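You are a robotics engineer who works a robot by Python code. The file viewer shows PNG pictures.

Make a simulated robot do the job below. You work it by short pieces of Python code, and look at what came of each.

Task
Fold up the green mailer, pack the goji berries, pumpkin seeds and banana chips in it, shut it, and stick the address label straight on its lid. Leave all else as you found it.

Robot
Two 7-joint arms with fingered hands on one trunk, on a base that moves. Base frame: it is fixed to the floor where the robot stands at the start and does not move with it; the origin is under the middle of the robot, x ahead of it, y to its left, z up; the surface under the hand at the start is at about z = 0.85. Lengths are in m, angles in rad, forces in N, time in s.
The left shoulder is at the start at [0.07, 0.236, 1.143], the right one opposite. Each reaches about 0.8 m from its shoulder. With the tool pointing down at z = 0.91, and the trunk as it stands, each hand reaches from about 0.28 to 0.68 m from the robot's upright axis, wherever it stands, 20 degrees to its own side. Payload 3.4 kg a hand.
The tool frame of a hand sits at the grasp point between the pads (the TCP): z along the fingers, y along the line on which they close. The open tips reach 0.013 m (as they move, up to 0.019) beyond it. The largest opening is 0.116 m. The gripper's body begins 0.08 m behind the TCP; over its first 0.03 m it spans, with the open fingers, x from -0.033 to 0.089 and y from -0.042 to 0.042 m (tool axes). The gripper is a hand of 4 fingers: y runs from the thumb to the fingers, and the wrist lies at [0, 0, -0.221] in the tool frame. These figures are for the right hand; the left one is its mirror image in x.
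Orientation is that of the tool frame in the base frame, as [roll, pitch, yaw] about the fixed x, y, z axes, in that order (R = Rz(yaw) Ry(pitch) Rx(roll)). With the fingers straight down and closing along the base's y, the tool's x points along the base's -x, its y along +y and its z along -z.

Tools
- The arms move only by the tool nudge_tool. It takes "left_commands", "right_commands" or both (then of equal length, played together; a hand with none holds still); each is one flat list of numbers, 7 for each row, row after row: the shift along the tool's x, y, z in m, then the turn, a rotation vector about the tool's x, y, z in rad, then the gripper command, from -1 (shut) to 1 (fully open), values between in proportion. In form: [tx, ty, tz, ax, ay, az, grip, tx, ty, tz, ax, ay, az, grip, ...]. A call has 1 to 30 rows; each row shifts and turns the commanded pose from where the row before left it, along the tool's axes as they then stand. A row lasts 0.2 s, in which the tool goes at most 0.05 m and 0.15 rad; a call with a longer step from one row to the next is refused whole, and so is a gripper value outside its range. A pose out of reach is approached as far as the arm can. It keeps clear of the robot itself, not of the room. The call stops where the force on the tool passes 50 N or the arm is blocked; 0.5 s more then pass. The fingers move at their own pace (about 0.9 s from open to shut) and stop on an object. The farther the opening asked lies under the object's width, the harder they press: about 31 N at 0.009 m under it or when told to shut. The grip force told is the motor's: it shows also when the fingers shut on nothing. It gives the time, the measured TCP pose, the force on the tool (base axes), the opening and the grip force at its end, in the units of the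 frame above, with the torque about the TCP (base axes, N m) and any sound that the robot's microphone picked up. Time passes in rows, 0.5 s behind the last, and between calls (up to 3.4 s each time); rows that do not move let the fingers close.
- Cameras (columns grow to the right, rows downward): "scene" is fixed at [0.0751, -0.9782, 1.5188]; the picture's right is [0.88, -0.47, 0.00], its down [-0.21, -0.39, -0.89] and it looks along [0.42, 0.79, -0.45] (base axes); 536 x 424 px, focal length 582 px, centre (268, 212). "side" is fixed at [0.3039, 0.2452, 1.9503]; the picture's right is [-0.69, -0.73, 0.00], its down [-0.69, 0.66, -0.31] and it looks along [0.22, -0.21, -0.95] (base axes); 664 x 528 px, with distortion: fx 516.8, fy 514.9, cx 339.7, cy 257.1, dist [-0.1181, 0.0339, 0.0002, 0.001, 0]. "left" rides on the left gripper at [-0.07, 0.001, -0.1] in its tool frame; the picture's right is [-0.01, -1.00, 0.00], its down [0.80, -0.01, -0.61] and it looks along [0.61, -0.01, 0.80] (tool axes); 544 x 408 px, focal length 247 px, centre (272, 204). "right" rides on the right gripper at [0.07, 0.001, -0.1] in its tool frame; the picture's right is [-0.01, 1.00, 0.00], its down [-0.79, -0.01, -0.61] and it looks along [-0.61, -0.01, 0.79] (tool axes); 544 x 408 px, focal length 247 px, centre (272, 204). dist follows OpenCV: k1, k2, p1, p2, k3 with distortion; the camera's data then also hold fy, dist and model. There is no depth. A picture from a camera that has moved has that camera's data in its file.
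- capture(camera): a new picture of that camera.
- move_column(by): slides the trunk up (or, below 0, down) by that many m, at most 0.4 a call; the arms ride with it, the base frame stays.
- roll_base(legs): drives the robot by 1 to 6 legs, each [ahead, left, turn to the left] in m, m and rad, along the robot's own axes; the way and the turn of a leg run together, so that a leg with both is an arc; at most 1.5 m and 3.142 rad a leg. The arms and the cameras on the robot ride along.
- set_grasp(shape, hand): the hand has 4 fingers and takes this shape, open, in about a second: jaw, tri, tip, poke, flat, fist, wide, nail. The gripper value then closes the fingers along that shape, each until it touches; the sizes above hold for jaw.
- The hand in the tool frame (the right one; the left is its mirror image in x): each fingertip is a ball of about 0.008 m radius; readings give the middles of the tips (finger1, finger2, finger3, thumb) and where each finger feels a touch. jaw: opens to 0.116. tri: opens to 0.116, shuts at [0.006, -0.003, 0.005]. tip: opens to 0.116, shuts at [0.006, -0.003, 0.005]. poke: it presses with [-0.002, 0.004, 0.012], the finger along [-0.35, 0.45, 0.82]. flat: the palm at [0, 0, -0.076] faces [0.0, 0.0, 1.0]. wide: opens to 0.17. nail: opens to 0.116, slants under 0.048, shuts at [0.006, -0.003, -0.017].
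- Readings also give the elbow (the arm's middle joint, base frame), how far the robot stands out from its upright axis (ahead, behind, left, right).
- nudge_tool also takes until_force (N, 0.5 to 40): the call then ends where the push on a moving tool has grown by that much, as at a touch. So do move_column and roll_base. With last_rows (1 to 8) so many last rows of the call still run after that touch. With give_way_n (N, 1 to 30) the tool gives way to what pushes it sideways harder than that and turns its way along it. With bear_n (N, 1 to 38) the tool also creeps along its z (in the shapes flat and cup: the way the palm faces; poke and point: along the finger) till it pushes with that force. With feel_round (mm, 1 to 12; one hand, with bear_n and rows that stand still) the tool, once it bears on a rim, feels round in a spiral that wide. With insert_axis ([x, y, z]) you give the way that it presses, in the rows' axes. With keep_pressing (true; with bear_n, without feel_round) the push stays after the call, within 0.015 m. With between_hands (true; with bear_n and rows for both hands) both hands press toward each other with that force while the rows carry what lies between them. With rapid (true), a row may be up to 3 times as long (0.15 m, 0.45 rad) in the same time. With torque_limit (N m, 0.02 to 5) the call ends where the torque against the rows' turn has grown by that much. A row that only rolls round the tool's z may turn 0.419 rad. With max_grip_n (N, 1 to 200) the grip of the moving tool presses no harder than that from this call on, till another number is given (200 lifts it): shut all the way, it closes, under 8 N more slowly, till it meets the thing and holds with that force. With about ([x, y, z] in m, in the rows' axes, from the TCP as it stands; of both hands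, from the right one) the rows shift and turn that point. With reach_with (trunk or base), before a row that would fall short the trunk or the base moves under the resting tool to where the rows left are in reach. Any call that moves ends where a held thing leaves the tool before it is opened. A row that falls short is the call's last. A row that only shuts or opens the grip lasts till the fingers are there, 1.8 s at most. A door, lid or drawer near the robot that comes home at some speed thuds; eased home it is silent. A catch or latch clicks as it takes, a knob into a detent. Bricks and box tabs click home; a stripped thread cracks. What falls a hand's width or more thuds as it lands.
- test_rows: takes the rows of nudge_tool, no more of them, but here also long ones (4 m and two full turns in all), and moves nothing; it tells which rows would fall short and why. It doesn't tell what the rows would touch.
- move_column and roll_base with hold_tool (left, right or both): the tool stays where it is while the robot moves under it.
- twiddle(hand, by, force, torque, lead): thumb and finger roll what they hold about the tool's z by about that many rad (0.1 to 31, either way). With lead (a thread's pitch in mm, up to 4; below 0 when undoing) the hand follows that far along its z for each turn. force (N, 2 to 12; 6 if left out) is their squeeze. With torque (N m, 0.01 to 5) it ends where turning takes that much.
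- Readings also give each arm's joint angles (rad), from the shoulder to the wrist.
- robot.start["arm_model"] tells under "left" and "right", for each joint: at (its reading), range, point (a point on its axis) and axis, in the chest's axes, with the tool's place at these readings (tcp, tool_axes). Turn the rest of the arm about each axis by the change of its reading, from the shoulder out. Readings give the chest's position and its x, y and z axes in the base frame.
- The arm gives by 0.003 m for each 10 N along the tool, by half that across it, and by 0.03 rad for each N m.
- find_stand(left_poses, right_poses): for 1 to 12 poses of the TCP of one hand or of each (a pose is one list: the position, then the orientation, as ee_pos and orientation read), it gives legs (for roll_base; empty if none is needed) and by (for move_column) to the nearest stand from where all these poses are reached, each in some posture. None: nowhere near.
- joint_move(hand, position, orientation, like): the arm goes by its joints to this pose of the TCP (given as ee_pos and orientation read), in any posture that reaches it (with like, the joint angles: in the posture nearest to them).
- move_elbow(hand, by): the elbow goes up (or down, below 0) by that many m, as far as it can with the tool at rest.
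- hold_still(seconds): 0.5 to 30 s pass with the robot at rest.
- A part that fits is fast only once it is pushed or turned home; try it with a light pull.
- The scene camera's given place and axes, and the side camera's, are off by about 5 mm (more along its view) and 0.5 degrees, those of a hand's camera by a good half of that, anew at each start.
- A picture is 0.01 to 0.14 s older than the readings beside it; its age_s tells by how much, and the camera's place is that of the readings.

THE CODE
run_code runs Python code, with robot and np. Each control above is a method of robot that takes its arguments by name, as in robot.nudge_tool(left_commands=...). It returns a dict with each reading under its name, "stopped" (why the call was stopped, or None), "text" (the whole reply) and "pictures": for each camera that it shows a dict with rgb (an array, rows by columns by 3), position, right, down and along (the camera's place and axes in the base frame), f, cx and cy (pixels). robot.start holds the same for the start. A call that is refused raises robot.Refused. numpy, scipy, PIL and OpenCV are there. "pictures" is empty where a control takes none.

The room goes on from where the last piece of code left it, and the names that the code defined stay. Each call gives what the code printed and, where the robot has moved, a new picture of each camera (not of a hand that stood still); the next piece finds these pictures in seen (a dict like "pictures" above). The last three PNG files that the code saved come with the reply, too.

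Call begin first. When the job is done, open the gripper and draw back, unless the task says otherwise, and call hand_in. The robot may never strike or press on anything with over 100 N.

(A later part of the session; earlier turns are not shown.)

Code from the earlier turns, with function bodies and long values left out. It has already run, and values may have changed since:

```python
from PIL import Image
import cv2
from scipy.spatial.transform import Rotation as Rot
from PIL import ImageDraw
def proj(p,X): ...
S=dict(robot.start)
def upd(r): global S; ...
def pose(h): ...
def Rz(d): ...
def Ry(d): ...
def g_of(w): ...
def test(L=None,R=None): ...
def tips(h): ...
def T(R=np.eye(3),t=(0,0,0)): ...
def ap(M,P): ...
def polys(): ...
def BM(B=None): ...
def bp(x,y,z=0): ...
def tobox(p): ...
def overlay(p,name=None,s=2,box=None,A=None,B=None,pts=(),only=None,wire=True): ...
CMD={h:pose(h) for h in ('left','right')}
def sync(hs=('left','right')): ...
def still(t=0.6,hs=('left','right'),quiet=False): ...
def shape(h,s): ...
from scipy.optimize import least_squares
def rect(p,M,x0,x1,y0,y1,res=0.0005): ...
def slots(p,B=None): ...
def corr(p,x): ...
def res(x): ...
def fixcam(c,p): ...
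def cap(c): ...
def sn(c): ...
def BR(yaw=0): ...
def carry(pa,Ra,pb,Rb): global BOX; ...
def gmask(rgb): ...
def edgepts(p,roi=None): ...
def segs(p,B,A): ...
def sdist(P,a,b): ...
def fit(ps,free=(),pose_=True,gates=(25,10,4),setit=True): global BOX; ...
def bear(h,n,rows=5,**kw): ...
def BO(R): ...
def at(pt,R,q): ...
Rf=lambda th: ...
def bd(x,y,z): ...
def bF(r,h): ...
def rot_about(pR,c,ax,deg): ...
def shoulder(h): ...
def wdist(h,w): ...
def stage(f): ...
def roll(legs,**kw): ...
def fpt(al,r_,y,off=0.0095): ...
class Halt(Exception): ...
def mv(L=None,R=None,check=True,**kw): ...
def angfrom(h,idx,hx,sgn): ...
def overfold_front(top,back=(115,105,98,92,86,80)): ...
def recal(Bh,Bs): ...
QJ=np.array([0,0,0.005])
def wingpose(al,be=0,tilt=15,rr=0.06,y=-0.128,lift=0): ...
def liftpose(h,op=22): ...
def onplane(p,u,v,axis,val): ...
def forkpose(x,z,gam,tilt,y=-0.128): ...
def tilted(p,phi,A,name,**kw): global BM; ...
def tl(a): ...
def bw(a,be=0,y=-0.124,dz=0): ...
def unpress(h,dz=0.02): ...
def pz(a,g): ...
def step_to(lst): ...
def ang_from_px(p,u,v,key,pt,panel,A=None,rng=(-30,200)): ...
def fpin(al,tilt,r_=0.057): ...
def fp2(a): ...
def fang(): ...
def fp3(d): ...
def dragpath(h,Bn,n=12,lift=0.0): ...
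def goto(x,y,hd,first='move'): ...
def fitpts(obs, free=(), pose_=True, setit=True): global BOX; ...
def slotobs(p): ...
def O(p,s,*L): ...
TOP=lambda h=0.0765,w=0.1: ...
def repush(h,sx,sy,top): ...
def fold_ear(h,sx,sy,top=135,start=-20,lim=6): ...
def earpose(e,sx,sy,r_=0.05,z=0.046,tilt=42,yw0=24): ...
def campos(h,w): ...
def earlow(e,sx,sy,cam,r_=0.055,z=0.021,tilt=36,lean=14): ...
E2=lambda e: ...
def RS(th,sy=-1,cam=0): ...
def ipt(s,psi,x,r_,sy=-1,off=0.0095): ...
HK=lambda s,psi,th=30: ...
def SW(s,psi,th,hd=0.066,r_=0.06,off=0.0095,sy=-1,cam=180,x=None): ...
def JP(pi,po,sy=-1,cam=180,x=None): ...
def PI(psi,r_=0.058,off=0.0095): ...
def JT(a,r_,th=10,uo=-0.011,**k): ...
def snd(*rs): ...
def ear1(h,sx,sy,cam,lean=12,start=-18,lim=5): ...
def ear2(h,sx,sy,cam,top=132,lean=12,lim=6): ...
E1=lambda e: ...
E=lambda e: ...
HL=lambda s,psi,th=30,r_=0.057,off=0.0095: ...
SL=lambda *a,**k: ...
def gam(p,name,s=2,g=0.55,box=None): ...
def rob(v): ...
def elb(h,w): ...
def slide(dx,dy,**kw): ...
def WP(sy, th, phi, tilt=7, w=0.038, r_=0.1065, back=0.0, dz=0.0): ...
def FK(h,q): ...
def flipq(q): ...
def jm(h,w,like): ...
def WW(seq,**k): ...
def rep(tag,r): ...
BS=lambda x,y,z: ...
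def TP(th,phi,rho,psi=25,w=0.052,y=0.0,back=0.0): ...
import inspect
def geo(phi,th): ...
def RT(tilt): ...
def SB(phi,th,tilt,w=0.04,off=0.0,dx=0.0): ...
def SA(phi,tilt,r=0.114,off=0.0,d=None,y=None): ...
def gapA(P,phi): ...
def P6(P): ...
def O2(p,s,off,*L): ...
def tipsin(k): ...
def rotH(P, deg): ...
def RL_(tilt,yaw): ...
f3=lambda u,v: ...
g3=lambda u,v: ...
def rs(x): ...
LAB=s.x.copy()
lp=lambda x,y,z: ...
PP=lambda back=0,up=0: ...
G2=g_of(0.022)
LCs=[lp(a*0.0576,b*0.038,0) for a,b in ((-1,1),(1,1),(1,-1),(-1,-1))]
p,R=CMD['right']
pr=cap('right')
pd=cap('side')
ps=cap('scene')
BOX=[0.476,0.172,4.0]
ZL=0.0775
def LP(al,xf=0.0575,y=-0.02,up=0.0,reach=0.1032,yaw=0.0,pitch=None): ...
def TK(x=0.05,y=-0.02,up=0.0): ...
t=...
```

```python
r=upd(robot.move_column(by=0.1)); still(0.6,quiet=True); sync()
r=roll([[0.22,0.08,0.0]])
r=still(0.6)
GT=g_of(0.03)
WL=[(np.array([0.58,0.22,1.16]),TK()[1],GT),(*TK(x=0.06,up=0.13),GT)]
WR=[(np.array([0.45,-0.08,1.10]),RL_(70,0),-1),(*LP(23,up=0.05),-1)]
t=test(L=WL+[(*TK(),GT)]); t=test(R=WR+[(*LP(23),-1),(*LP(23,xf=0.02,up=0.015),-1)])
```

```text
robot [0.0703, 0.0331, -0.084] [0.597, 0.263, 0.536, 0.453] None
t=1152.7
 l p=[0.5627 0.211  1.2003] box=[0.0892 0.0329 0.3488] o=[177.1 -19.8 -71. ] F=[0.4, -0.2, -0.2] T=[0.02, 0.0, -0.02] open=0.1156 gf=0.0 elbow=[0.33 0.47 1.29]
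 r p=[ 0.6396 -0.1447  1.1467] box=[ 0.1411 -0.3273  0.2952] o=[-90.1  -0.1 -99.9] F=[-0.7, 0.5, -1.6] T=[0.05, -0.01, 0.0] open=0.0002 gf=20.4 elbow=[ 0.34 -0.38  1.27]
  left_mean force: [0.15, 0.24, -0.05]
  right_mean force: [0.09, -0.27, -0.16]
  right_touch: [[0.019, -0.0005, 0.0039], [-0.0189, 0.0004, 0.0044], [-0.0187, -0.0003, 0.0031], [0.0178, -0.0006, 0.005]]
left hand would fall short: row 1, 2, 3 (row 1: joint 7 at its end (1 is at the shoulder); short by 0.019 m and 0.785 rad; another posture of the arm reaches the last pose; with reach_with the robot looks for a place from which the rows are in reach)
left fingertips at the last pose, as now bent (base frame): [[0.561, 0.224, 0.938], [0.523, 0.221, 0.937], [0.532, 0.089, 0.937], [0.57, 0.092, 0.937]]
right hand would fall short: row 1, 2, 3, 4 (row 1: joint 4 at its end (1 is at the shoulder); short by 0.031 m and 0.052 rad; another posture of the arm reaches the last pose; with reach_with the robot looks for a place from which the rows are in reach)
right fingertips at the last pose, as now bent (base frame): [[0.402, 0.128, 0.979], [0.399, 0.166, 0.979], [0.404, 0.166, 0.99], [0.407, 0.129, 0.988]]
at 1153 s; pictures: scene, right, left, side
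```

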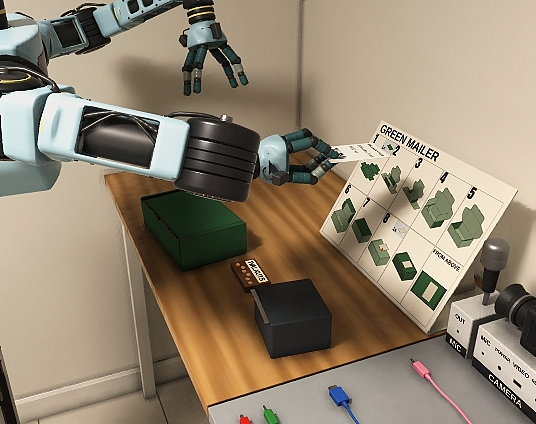

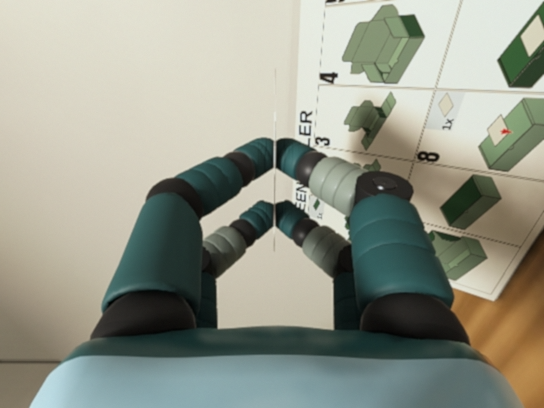

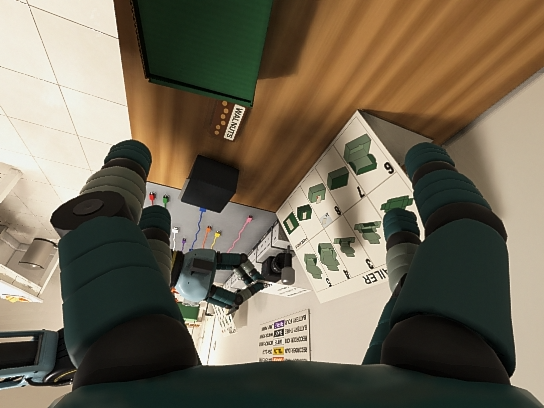

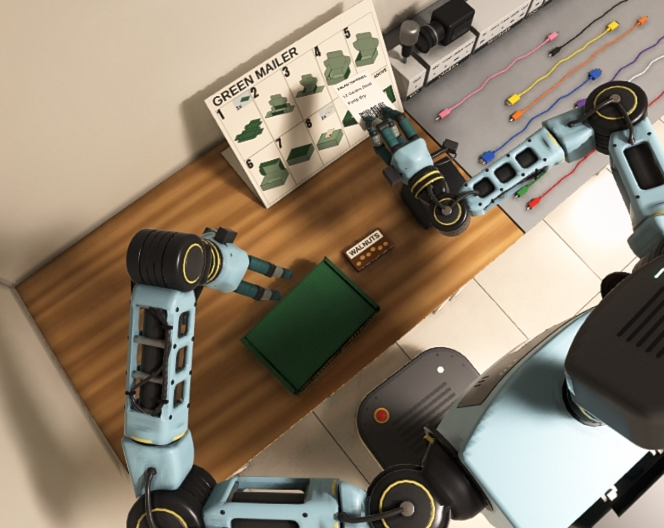

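```python
RD=lambda yaw: Rz(yaw)@np.diag([1.,-1,-1])   # Euler [180,0,yaw]
pl0=np.array([0.60,0.24,1.17])
WL=[(pl0,RD(-30),GT),(pl0,RD(50),GT),(pl0,RD(120),GT),(pl0,RD(184),GT)]
t=test(L=WL+[(*TK(x=0.06,up=0.13),GT),(*TK(),GT)])
WR=[(np.array([0.58,-0.06,1.10]),RL_(75,0),-1),(np.array([0.52,0.06,1.06]),RL_(67,4),-1),(*LP(23,up=0.05),-1)]
t=test(R=WR+[(*LP(23),-1),(*LP(23,xf=0.02,up=0.015),-1)])
```

```text
every row is in reach
left fingertips at the last pose, as now bent (base frame): [[0.561, 0.224, 0.938], [0.523, 0.221, 0.937], [0.533, 0.089, 0.937], [0.57, 0.092, 0.937]]
every row is in reach
right fingertips at the last pose, as now bent (base frame): [[0.402, 0.128, 0.98], [0.399, 0.166, 0.98], [0.404, 0.166, 0.99], [0.407, 0.129, 0.988]]
at 1153 s; pictures: scene, side
```

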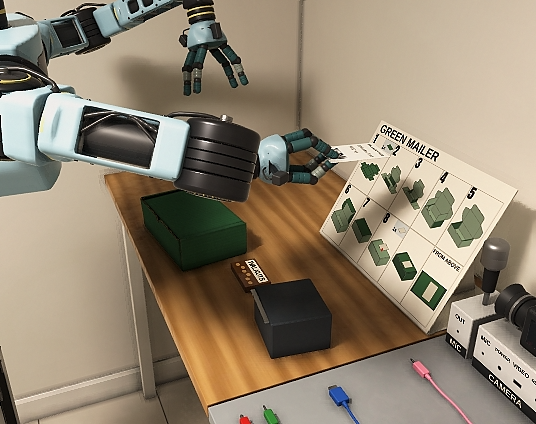

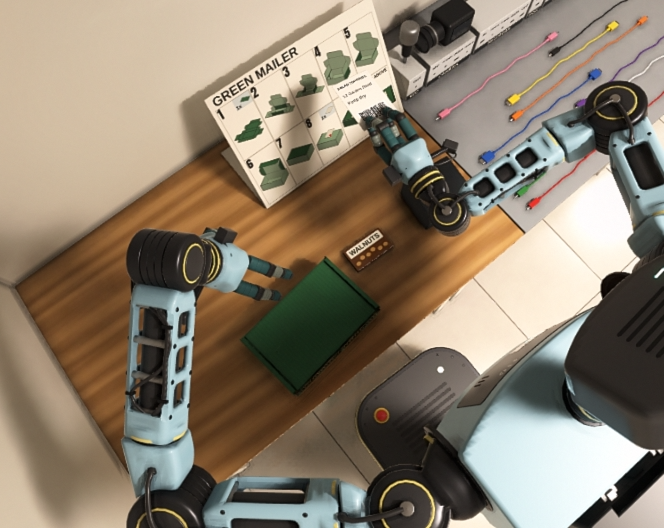

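```python
VB=(bp(0.0,0.0,0.24),Rz(BOX[2])@Ry(-15)@np.diag([-1.,1,-1]))
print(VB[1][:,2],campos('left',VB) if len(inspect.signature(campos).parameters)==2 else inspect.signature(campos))
r=mv(L=[(w[0],w[1],1) for w in WL]+[(*VB,1)],step=0.03,astep=0.14); still(0.8,quiet=True)
pl=cap('left'); overlay(pl,'a.png',2,only=('lid','front','tL','tR'))
```

```text
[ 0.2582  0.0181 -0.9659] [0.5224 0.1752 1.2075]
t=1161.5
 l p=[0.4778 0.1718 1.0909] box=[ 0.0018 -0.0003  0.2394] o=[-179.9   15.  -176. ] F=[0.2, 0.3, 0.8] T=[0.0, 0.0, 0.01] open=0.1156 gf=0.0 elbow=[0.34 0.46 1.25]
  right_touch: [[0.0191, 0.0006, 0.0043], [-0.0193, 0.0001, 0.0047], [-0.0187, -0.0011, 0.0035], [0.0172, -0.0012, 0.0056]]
at 1162 s; pictures: scene, left, side, a.png
```

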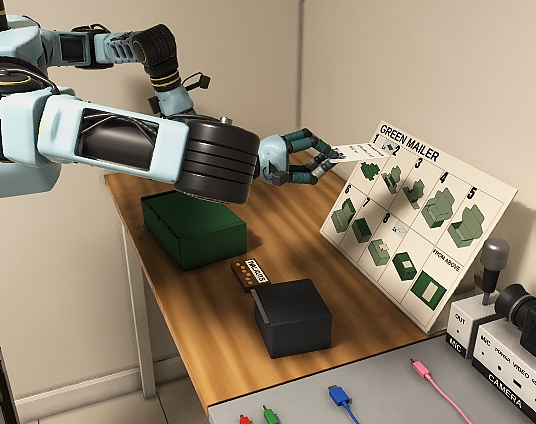

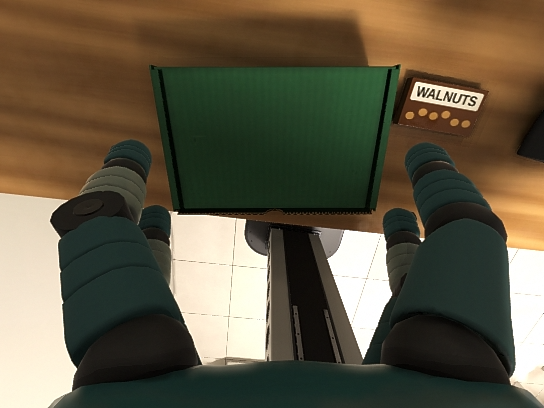

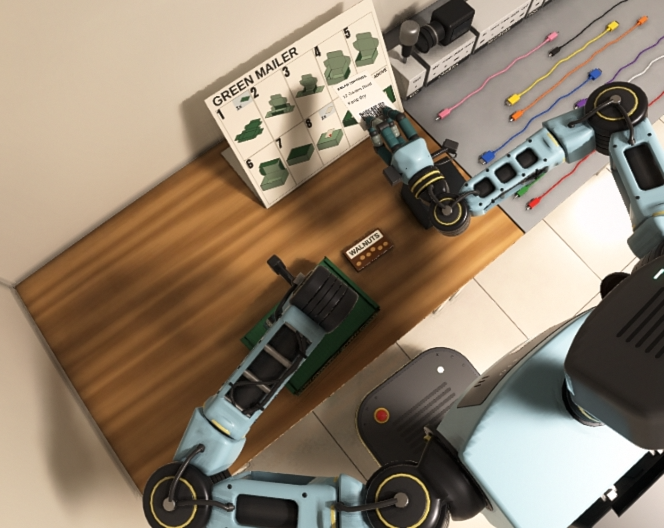

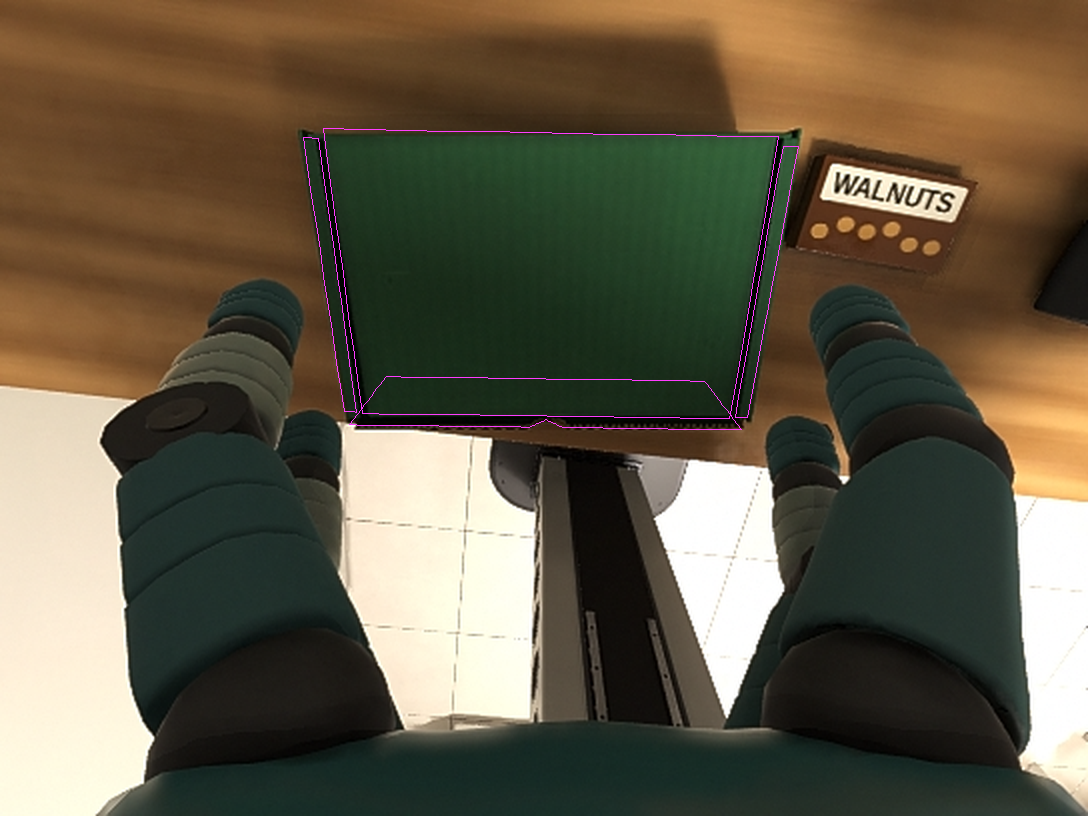

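```python
def boxmap(p,z=ZL,res=0.0003,X=0.1,Y=0.14,name=None,g=0.6,marks=()):
    xs=np.arange(X,-X,-res); ys=np.arange(Y,-Y,-res); A,B=np.meshgrid(xs,ys,indexing='ij')
    pts=ap(BM(),np.stack([A,B,np.full_like(A,z)],-1).reshape(-1,3)).reshape(*A.shape,3)
    uv=proj(p,pts).astype(np.float32)-0.5
    im=cv2.remap(p['rgb'],uv[...,0],uv[...,1],cv2.INTER_CUBIC); out=im.copy()
    I=Image.fromarray((255*(im/255.)**g).astype(np.uint8)); d=ImageDraw.Draw(I)
    for x,y in marks:
        c,r_=(Y-y)/res,(X-x)/res; d.line([(c-5,r_),(c+5,r_)],fill=(255,0,255)); d.line([(c,r_-5),(c,r_+5)],fill=(255,0,255))
    if name: I.save(name)
    return out,xs,ys
def lidedges(p):
    im,xs,ys=boxmap(p); f=im.astype(float); G=cv2.GaussianBlur(f[...,1]-f[...,0],(0,0),1.5); res={}
    def line(pts): 
        pts=np.array(pts); c=np.polyfit(pts[:,0],pts[:,1],1); return c
    for n,x0,sg in (('back',0.0775,1),('front',-0.074,-1)):
        o=[]
        for y in np.linspace(-0.095,0.095,20):
            j=np.argmin(abs(ys-y)); m=np.where(abs(xs-x0)<0.007)[0]; d=np.gradient(G[:,j-4:j+5].mean(1))*sg; o.append((y,xs[m[np.argmax(d[m])]]))
        c=line(o); res[n]=(c[1],-np.degrees(np.arctan(c[0])))
    for n,y0,sg in (('left',0.111,1),('right',-0.111,-1)):
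        o=[]
        for x in np.linspace(-0.06,0.065,20):
            i=np.argmin(abs(xs-x)); m=np.where(abs(ys-y0)<0.007)[0]; d=np.gradient(G[i-4:i+5].mean(0))*sg; o.append((x,ys[m[np.argmax(d[m])]]))
        c=line(o); res[n]=(c[1],np.degrees(np.arctan(c[0])))
    return {k:(round(v[0],4),round(v[1],2)) for k,v in res.items()}
boxmap(pl,name='a.png',marks=[(a,b) for a in (0.0775,-0.0745) for b in (0.1115,-0.1115)]); print(lidedges(pl))
```

```text
{'back': (np.float64(0.0756), np.float64(1.01)), 'front': (np.float64(-0.0784), np.float64(-0.08)), 'left': (np.float64(0.1113), np.float64(-3.65)), 'right': (np.float64(-0.1093), np.float64(-0.01))}
at 1162 s; pictures: a.png
```

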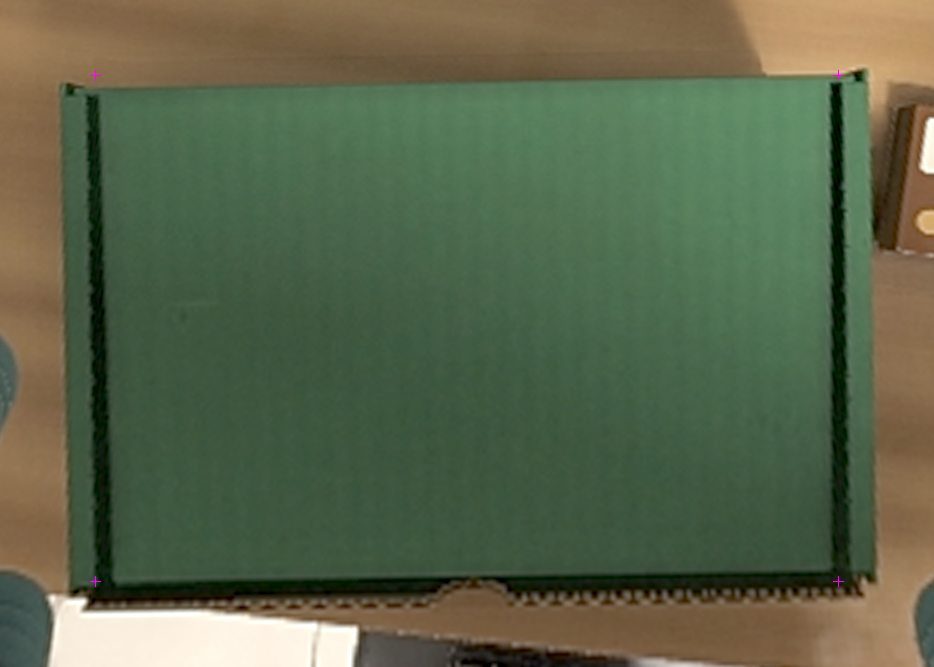

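```python
BOX=[0.4755,0.1713,5.0]; ZL=0.078
VL=(bp(0.075,-0.02,0.19),Rz(BOX[2])@Ry(-5)@np.diag([-1.,1,-1]))
r=mv(L=[(*VL,1)],step=0.02)
WR[-1]=(*LP(23,up=0.05),-1)
r=mv(R=WR+[(*LP(23,up=0.03),-1)],step=0.02); r=still(0.8)
pl=cap('left'); pr=cap('right')
def labc(P=None,off=(0,0,0)):
    p,R=P or pose('right')
    return [p+R@(Ry(off[2])@np.array([b*0.038+off[0],0,a+off[1]-0.005])+[0,0,0.005]) for a,b in ((-0.007,-1),(0.1082,-1),(0.1082,1),(-0.007,1))]
overlay(pl,'a.png',2,only=('lid',),pts=labc()); overlay(pr,'b.png',2,only=('lid','front'),pts=labc())
```

```text
t=1163.8
 l p=[0.5531 0.1569 1.0407] box=[ 0.076  -0.0211  0.1892] o=[-179.9    4.9 -175. ] F=[0.7, 0.0, 0.3] T=[0.0, 0.0, -0.02] open=0.1156 gf=0.0 elbow=[0.38 0.42 1.23]
  right_touch: [[0.019, -0.0007, 0.0042], [-0.0187, -0.0004, 0.0033], [-0.019, -0.001, 0.0027], [0.0179, -0.0011, 0.0034]]
t=1168.6
 r p=[0.4374 0.1477 1.0004] box=[-0.04   -0.0202  0.1489] o=[-112.8   -0.5  -85.1] F=[-0.2, 0.3, 0.3] T=[0.0, -0.02, -0.02] open=0.0002 gf=19.9 elbow=[ 0.35 -0.14  1.16]
  right_touch: [[0.0189, 0.0003, 0.0035], None, None, [0.0179, 0.0001, 0.0031]]
t=1169.4
 l p=[0.5527 0.1571 1.0406] box=[ 0.0757 -0.0209  0.1891] o=[-179.7    5.  -175. ] F=[-0.2, 0.8, 0.1] T=[0.0, -0.03, 0.01] open=0.1148 gf=0.1 elbow=[0.38 0.42 1.23]
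 r p=[0.4373 0.1478 1.0006] box=[-0.0401 -0.0201  0.1491] o=[-112.9   -0.4  -85. ] F=[0.1, -0.5, 0.0] T=[0.02, 0.01, 0.02] open=0.0002 gf=19.9 elbow=[ 0.35 -0.14  1.16]
  left_mean force: [0.27, 0.24, -0.17]
  right_mean force: [0.4, -0.27, -0.29]
  right_touch: [[0.0194, 0.0017, 0.0041], None, None, [0.0176, 0.0001, 0.0041]]
at 1169 s; pictures: scene, right, left, side, a.png, b.png
```

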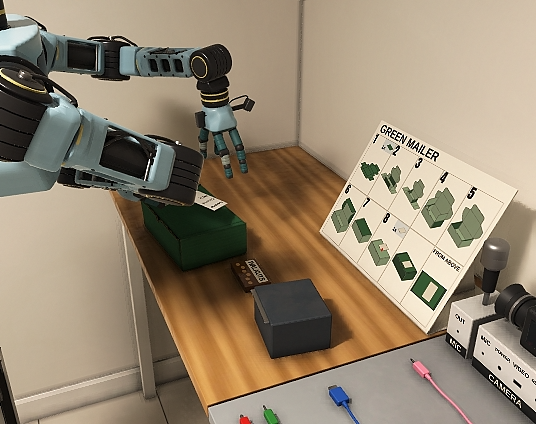

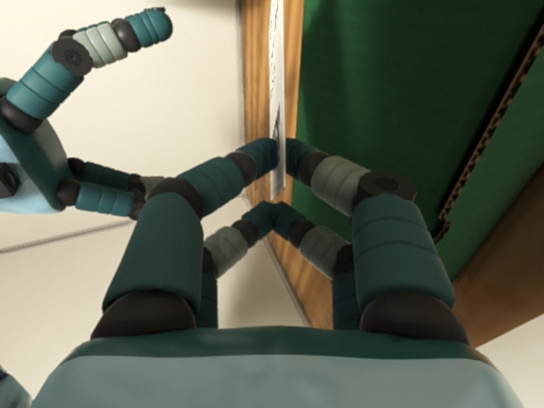

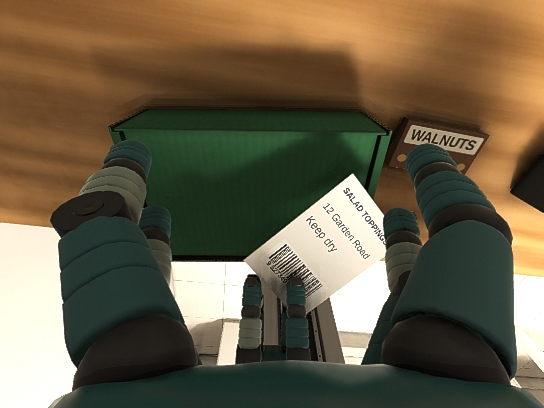

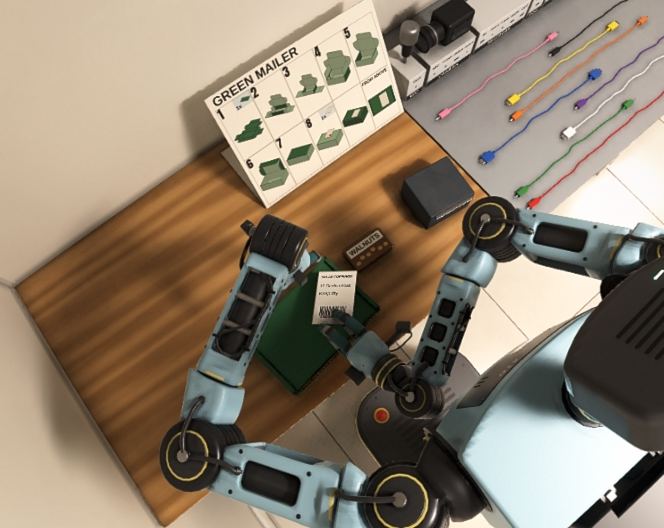

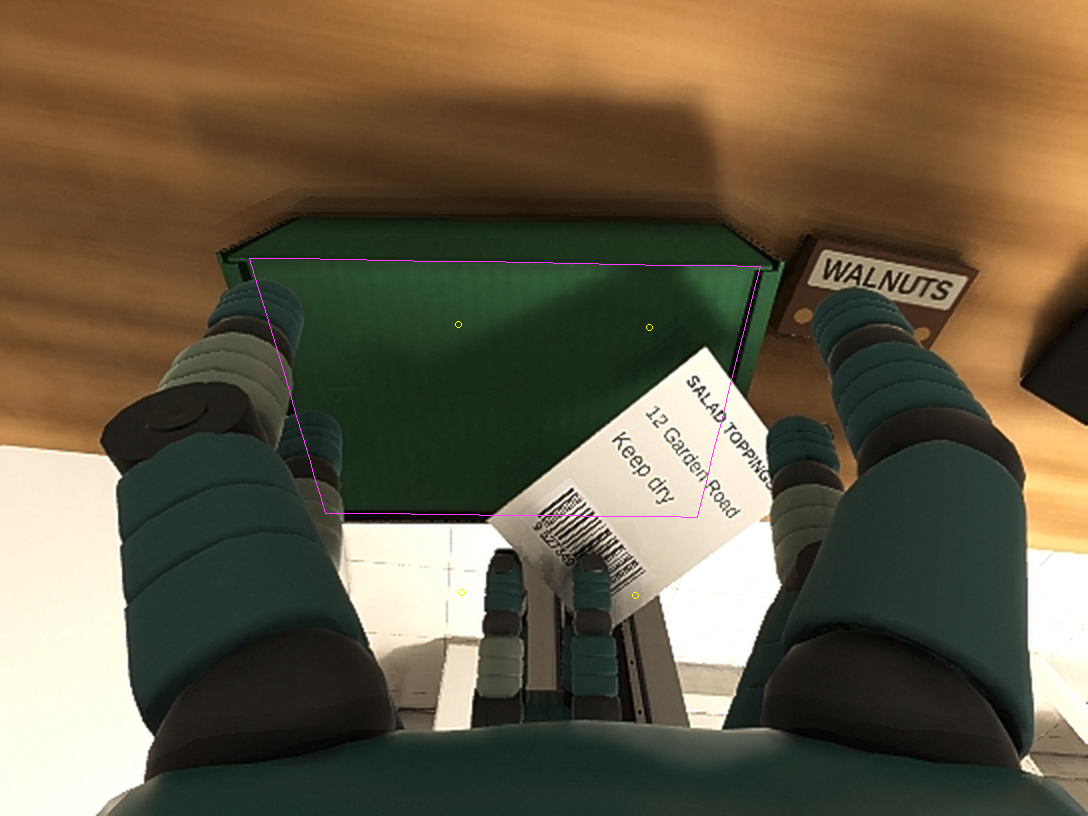

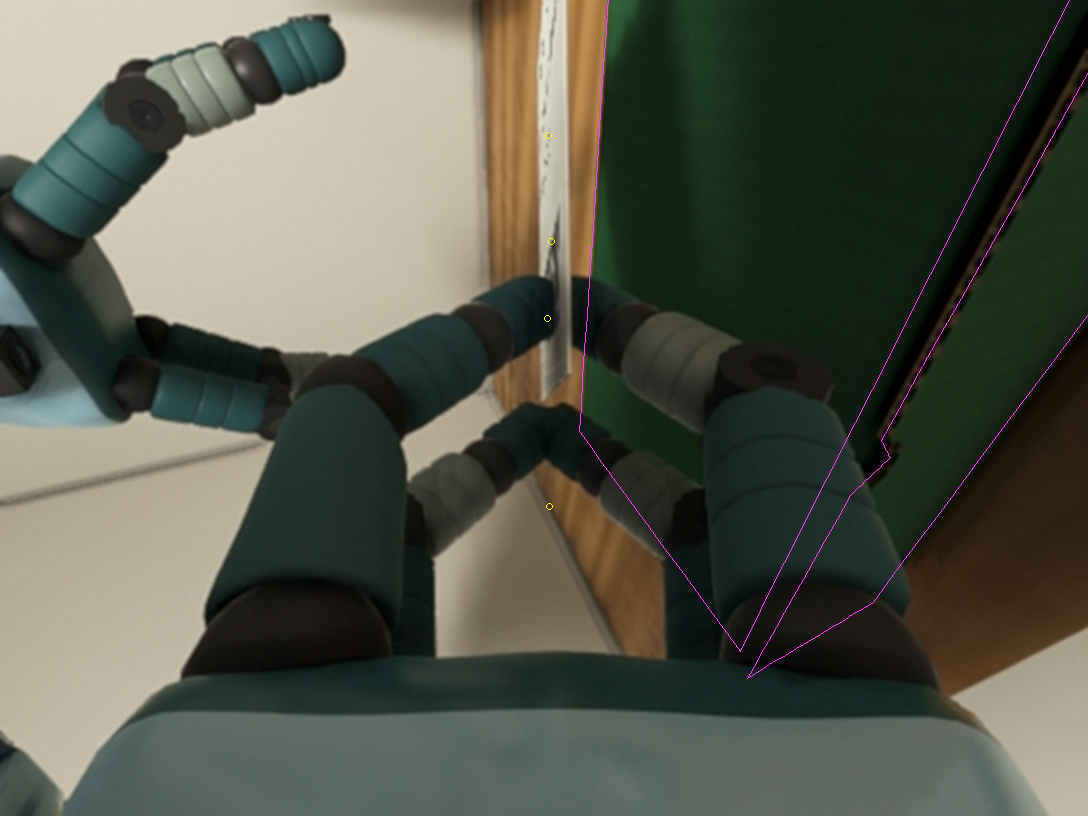

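```python
LH,LW=0.0573,0.038
def Tl(x): return T(Rot.from_rotvec(x[3:6]).as_matrix(),x[:3])
def fitlab(obs,M0,prior=None):
    def rs(x):
        M=M0@Tl(x); o=[]
        for p,u,v,q in obs:
            w=proj(p,ap(M,np.array(q,float)))
            if w.ndim==1: o+=list(w-[u,v])
            else:
                d=w[1]-w[0]; d/=np.linalg.norm(d); e=np.array([u,v])-w[0]; o.append(d[0]*e[1]-d[1]*e[0])
        if prior: o+=list(prior(M))
        return np.array(o)
    s=least_squares(rs,np.zeros(6),x_scale=[.01]*3+[.1]*3); print('res',s.fun.round(1)); return M0@Tl(s.x)
NL,FLc,FRc,NR=(-LH,LW,0),(LH,LW,0),(LH,-LW,0),(-LH,-LW,0)
def Ttool(h='right'): p,R=pose(h); return T(R,p)
def pinchprior(M):
    p,R=pose('right'); q=np.linalg.inv(M)@np.r_[p+R@np.array([0.0185,0.0005,0.004]),1]; return [q[2]*1000]
p_,R_=pose('right'); Rl=np.c_[R_[:,2],-R_[:,0],-R_[:,1]]@Rz(-47)
M0=T(Rl,p_+R_@np.array([0.0185,0,0.004])+Rl@np.array([0.045,0.019,0]))
ob=[(pl,489/2,520/2,NL),(pl,706/2,346/2,FLc),(pl,612/2,625/2,[NR,FRc]),(pl,770/2,512/2,[NR,FRc]),(pl,768/2,423/2,[FLc,FRc]),(pl,560/2,605/2,[NL,NR]),(pr,542/2,400/2,NL)]
ML=fitlab(ob,M0,pinchprior)
def drawlab(p,M,name,s=2,box=None):
    im=overlay(p,None,s,box=box,wire=False); d=ImageDraw.Draw(im); o=np.array(box[:2]) if box else np.zeros(2)
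    W=ap(M,np.array([NL,FLc,FRc,NR,NL],float)); d.line([tuple(u) for u in (proj(p,W)-o)*s],fill=(255,0,255)); im.save(name)
drawlab(pl,ML,'a.png'); drawlab(pr,ML,'b.png')
MH=np.linalg.inv(Ttool())@ML; print(MH.round(3)); print('pinch in label',(np.linalg.inv(MH)@[0.0185,0,0.004,1]).round(4))
```

```text
res [-1.2 -0.6  0.9 -0.5 -1.3 -0.1 -1.5  2.  -0.3  0.7  0.3]
[[ 0.766 -0.642  0.044  0.042]
 [ 0.002 -0.067 -0.998  0.   ]
 [ 0.643  0.764 -0.05   0.036]
 [ 0.     0.     0.     1.   ]]
pinch in label [-0.0382 -0.0095  0.0008  1.    ]
at 1169 s; pictures: a.png, b.png
```

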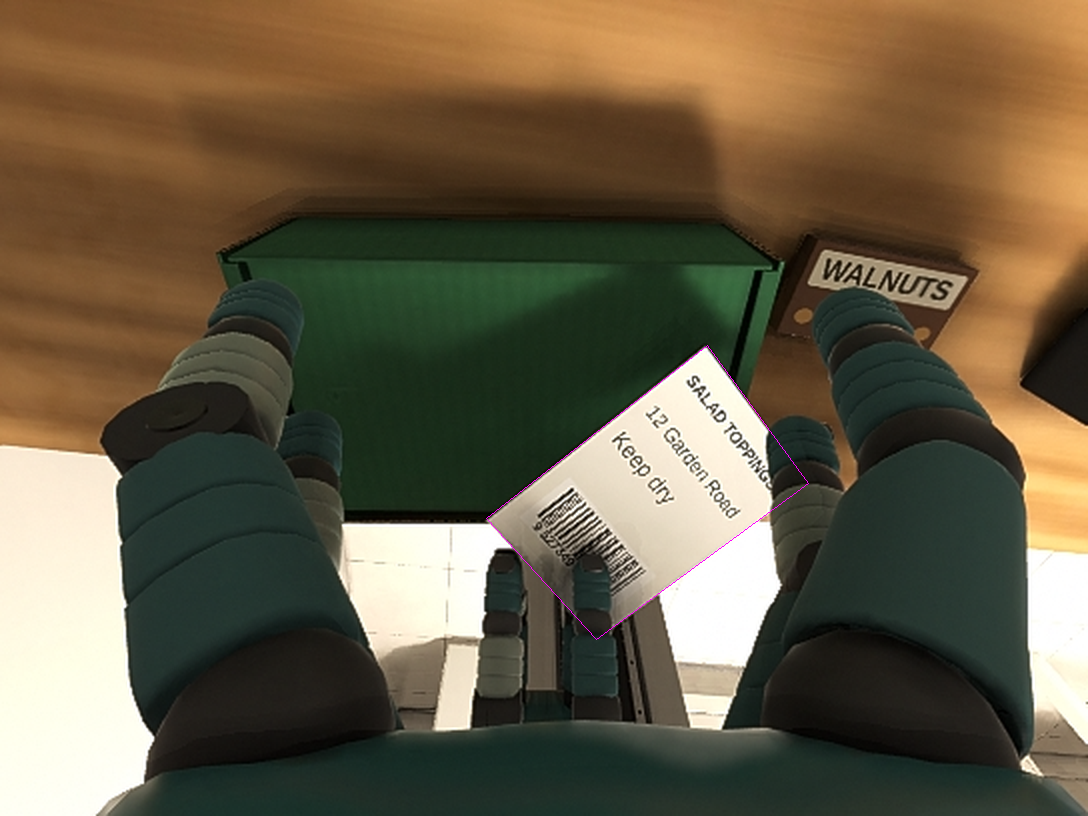

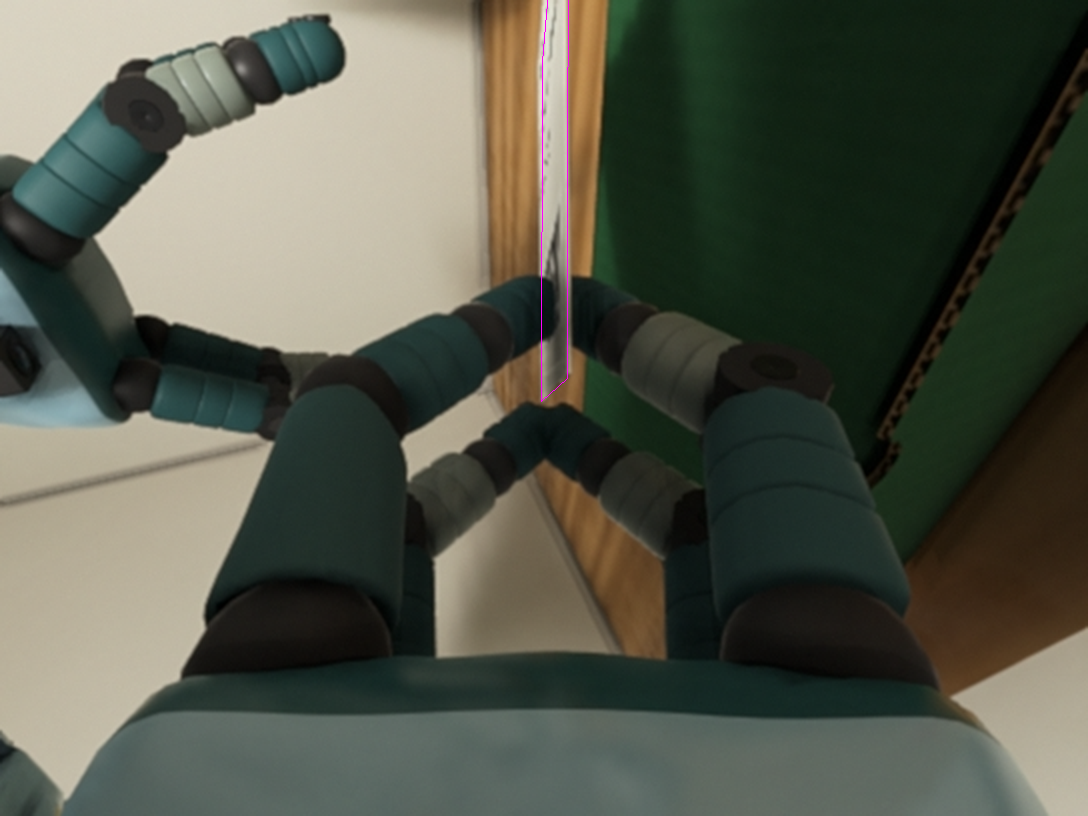

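```python
def MLd(al,up=0.0,xf=0.0588,y=-0.02,yaw=0.0):
    Rl=Rz(BOX[2]+yaw)@Ry(al); return T(Rl,bp(xf,y,ZL+up)-Rl@np.array([LH,0,0]))
def HP(al,up=0.0,**k):
    M=MLd(al,up,**k)@np.linalg.inv(MH); U,_,V=np.linalg.svd(M[:3,:3]); return (M[:3,3],U@V)
HPTS={'tipR':(0.019,0.008,0.005),'tipL':(-0.019,0.008,0.005),'knR':(0.019,0.046,-0.04),'knL':(-0.019,0.046,-0.04),'bodyR':(0.033,0.042,-0.08),'bodyL':(-0.033,0.042,-0.08),'cam':(0.089,0.015,-0.08),'upR':(0.019,-0.046,-0.04),'wrist':(0,0,-0.222)}
for al in (26,30,34):
    P=HP(al); print(al,{k:tobox(P[0]+P[1]@np.array(v)).round(3).tolist() for k,v in HPTS.items()})
t=test(R=[(*HP(30,0.03),-1),(*HP(30,0),-1)])
r=still(1.5,quiet=True); pl2=cap('left'); drawlab(pl2,Ttool()@MH,'a.png')
```

```text
26 {'tipR': [-0.029, -0.03, 0.113], 'tipL': [-0.056, -0.005, 0.124], 'knR': [-0.071, -0.066, 0.093], 'knL': [-0.098, -0.042, 0.105], 'bodyR': [-0.081, -0.106, 0.106], 'bodyL': [-0.128, -0.063, 0.126], 'cam': [-0.03, -0.14, 0.114], 'upR': [-0.031, -0.06, 0.176], 'wrist': [-0.165, -0.19, 0.2]}
30 {'tipR': [-0.027, -0.03, 0.119], 'tipL': [-0.053, -0.005, 0.132], 'knR': [-0.069, -0.066, 0.103], 'knL': [-0.095, -0.042, 0.116], 'bodyR': [-0.079, -0.106, 0.116], 'bodyL': [-0.124, -0.063, 0.138], 'cam': [-0.027, -0.14, 0.12], 'upR': [-0.024, -0.06, 0.182], 'wrist': [-0.156, -0.19, 0.215]}
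34 {'tipR': [-0.023, -0.03, 0.125], 'tipL': [-0.049, -0.005, 0.14], 'knR': [-0.067, -0.066, 0.111], 'knL': [-0.092, -0.042, 0.126], 'bodyR': [-0.076, -0.106, 0.125], 'bodyL': [-0.12, -0.063, 0.151], 'cam': [-0.024, -0.14, 0.126], 'upR': [-0.016, -0.06, 0.188], 'wrist': [-0.146, -0.19, 0.23]}
every row is in reach
right fingertips at the last pose, as now bent (base frame): [[0.453, 0.139, 0.972], [0.426, 0.16, 0.989], [0.43, 0.162, 0.995], [0.458, 0.14, 0.98]]
at 1171 s; pictures: scene, side, a.png
```

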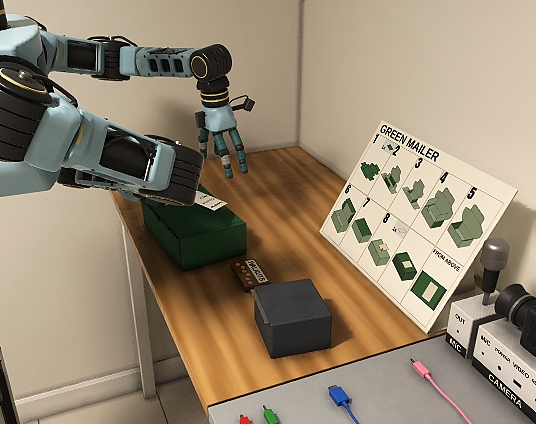

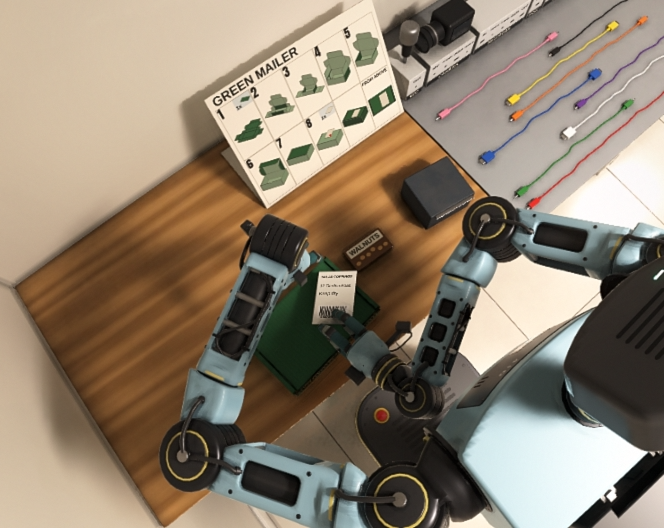

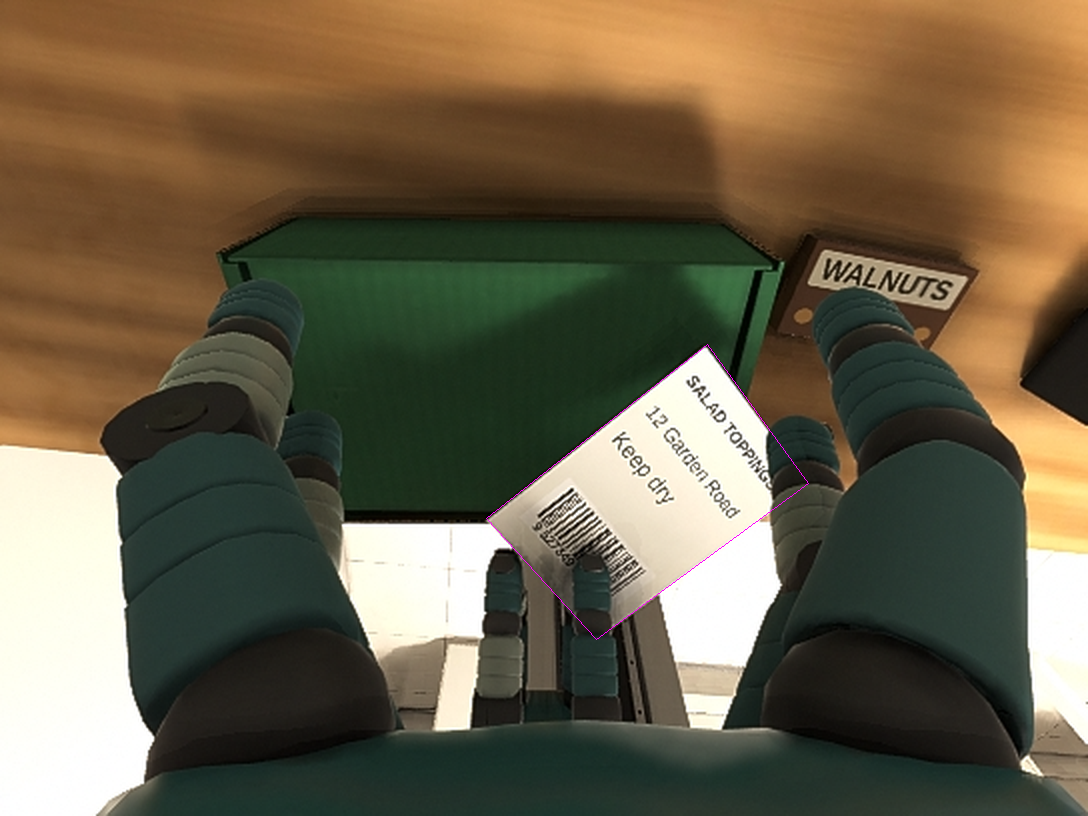

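```python
r=mv(R=[(*HP(29,0.025),-1),(*HP(29,0.015),-1)],step=0.012,astep=0.07); r=still(1.0,hs=('right',))
pl=cap('left'); pr=cap('right'); drawlab(pl,Ttool()@MH,'a.png',s=4,box=(150,90,410,310)); drawlab(pr,Ttool()@MH,'b.png')
```

```text
t=1174.2
 r p=[0.4397 0.1476 0.997 ] box=[-0.0377 -0.0205  0.1455] o=[-112.4   19.2  -38. ] F=[-0.2, -0.1, 0.0] T=[0.03, -0.01, 0.0] open=0.0002 gf=20.0 elbow=[ 0.37 -0.3   1.22]
  right_touch: [[0.0195, 0.0006, 0.0042], None, None, [0.0184, 0.0003, 0.0045]]
t=1175.2
 r p=[0.4398 0.1476 0.997 ] box=[-0.0376 -0.0205  0.1455] o=[-112.4   19.2  -38. ] F=[0.1, -1.0, 0.0] T=[0.0, -0.01, 0.0] open=0.0002 gf=20.1 elbow=[ 0.37 -0.3   1.22]
  left_mean force: [-0.01, -0.21, 0.08]
  right_mean force: [0.03, -0.28, 0.13]
  right_touch: [[0.0195, 0.0001, 0.0042], None, None, [0.0175, -0.0004, 0.0036]]
at 1175 s; pictures: scene, right, side, a.png, b.png
```

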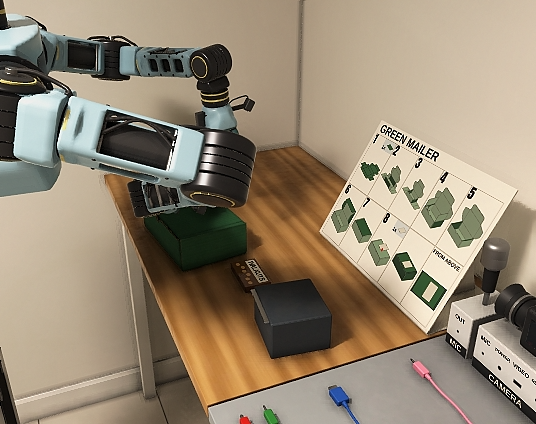

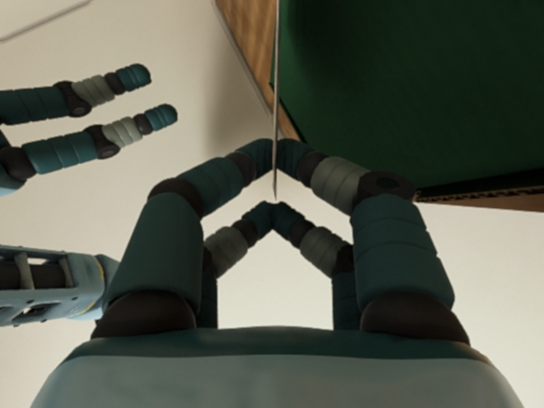

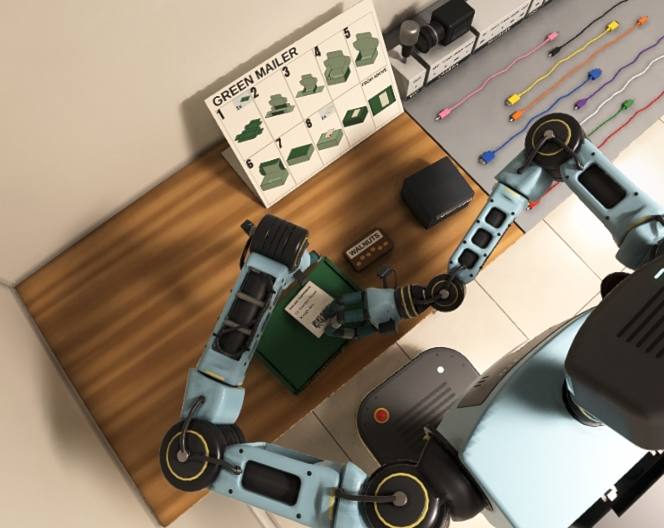

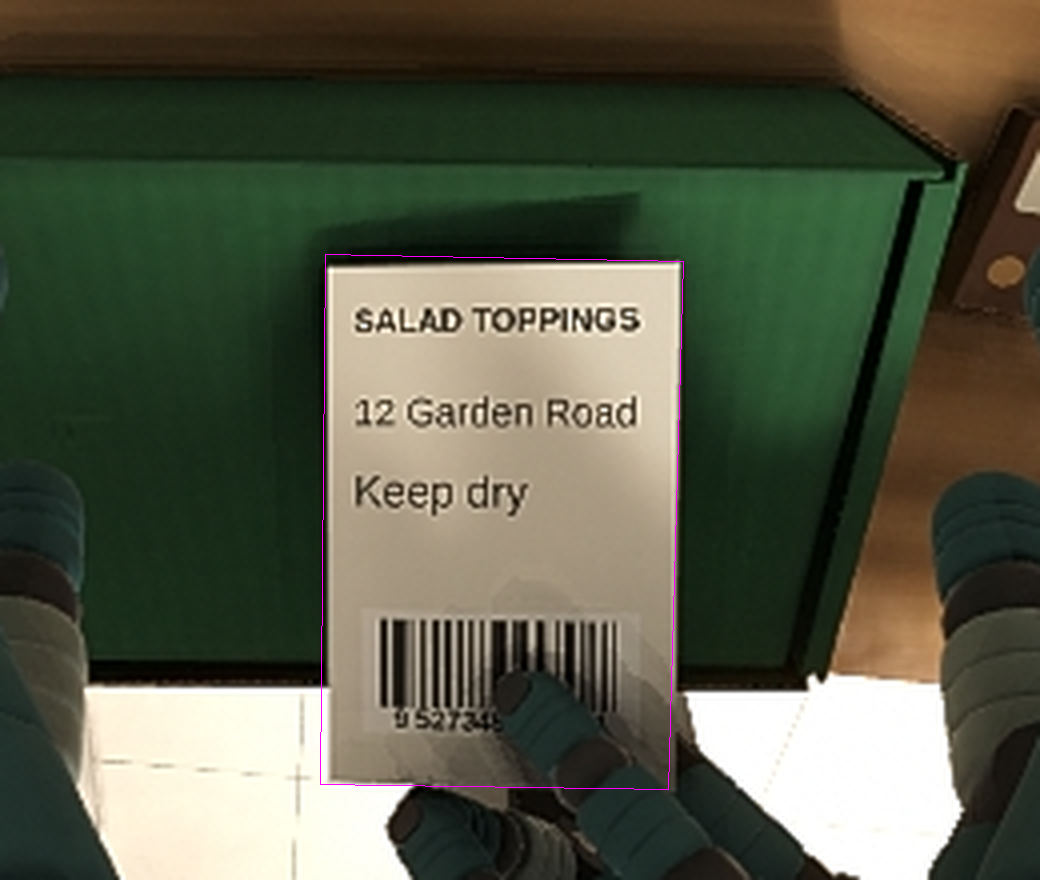

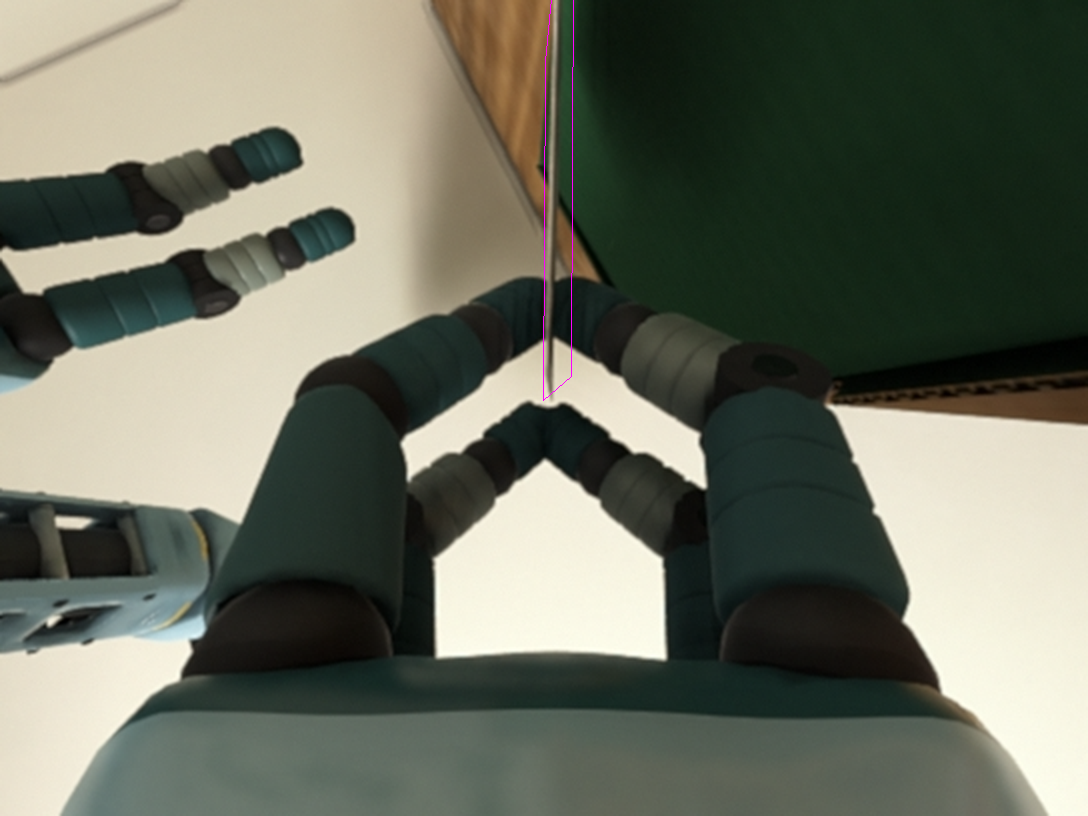

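```python
def c4(u,v): return (u/4+150,v/4+90)
def prior2(M):
    q=np.linalg.inv(M)@np.r_[pr['position'],1]; return pinchprior(M)+[(q[2]-0.0003)*1000]
ob=[(pl,*c4(328,266),FLc),(pl,*c4(681,262),FRc),(pl,*c4(330,780),NL),(pl,*c4(677,700),[NR,FRc]),(pl,*c4(500,785),[NL,NR]),(pr,550/2,398/2,NL),(pr,556/2,0,[FLc,FRc])]
ML=fitlab(ob,Ttool()@MH,prior2); MH=np.linalg.inv(Ttool())@ML; print(MH.round(3))
print(np.array([tobox(v) for v in ap(ML,np.array([NL,FLc,FRc,NR],float))]).round(4))
r=mv(R=[(*HP(29,0.006),-1)],step=0.004,astep=0.04); r=still(1.0,hs=('right',))
pl=cap('left'); pr=cap('right'); drawlab(pl,MLd(29,0.006),'a.png',s=4,box=(150,90,410,310)); drawlab(pr,MLd(29,0.006),'b.png'); boxmap(pl,name='c.png',marks=[(0.0775,0.11),(0.0775,-0.11),(0.0588,0.018),(0.0588,-0.058)]);
```

```text
res [-0.1 -1.9  0.7 -1.3 -0.6  0.4 -0.  -0.6  0.5  1.8 -0.5 -0.7  0.3]
[[ 0.758 -0.652  0.003  0.042]
 [ 0.01   0.008 -1.     0.   ]
 [ 0.652  0.758  0.013  0.036]
 [ 0.     0.     0.     1.   ]]
[[-0.0411  0.017   0.1444]
 [ 0.0586  0.0178  0.0879]
 [ 0.062  -0.058   0.0929]
 [-0.0377 -0.0588  0.1494]]
t=1176.2
 r p=[0.4394 0.1495 0.9892] box=[-0.0379 -0.0186  0.1377] o=[-109.4   20.9  -39.5] F=[0.3, 0.5, -0.5] T=[-0.01, -0.04, 0.01] open=0.0002 gf=19.5 elbow=[ 0.36 -0.3   1.2 ]
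  right_touch: [[0.0191, 0.0006, 0.0039], None, None, [0.018, 0.0, 0.0041]]
t=1177.2
 r p=[0.4395 0.1496 0.9892] box=[-0.0378 -0.0185  0.1377] o=[-109.3   21.   -39.5] F=[-0.1, -0.1, 0.4] T=[0.0, 0.02, 0.01] open=0.0002 gf=19.8 elbow=[ 0.36 -0.3   1.2 ]
  left_mean force: [-0.03, -0.2, -0.17]
  right_mean force: [0.24, 0.03, 0.15]
  right_touch: [[0.0191, -0.0001, 0.0047], None, None, [0.0175, 0.0001, 0.0035]]
at 1177 s; pictures: scene, right, side, a.png, b.png, c.png
```

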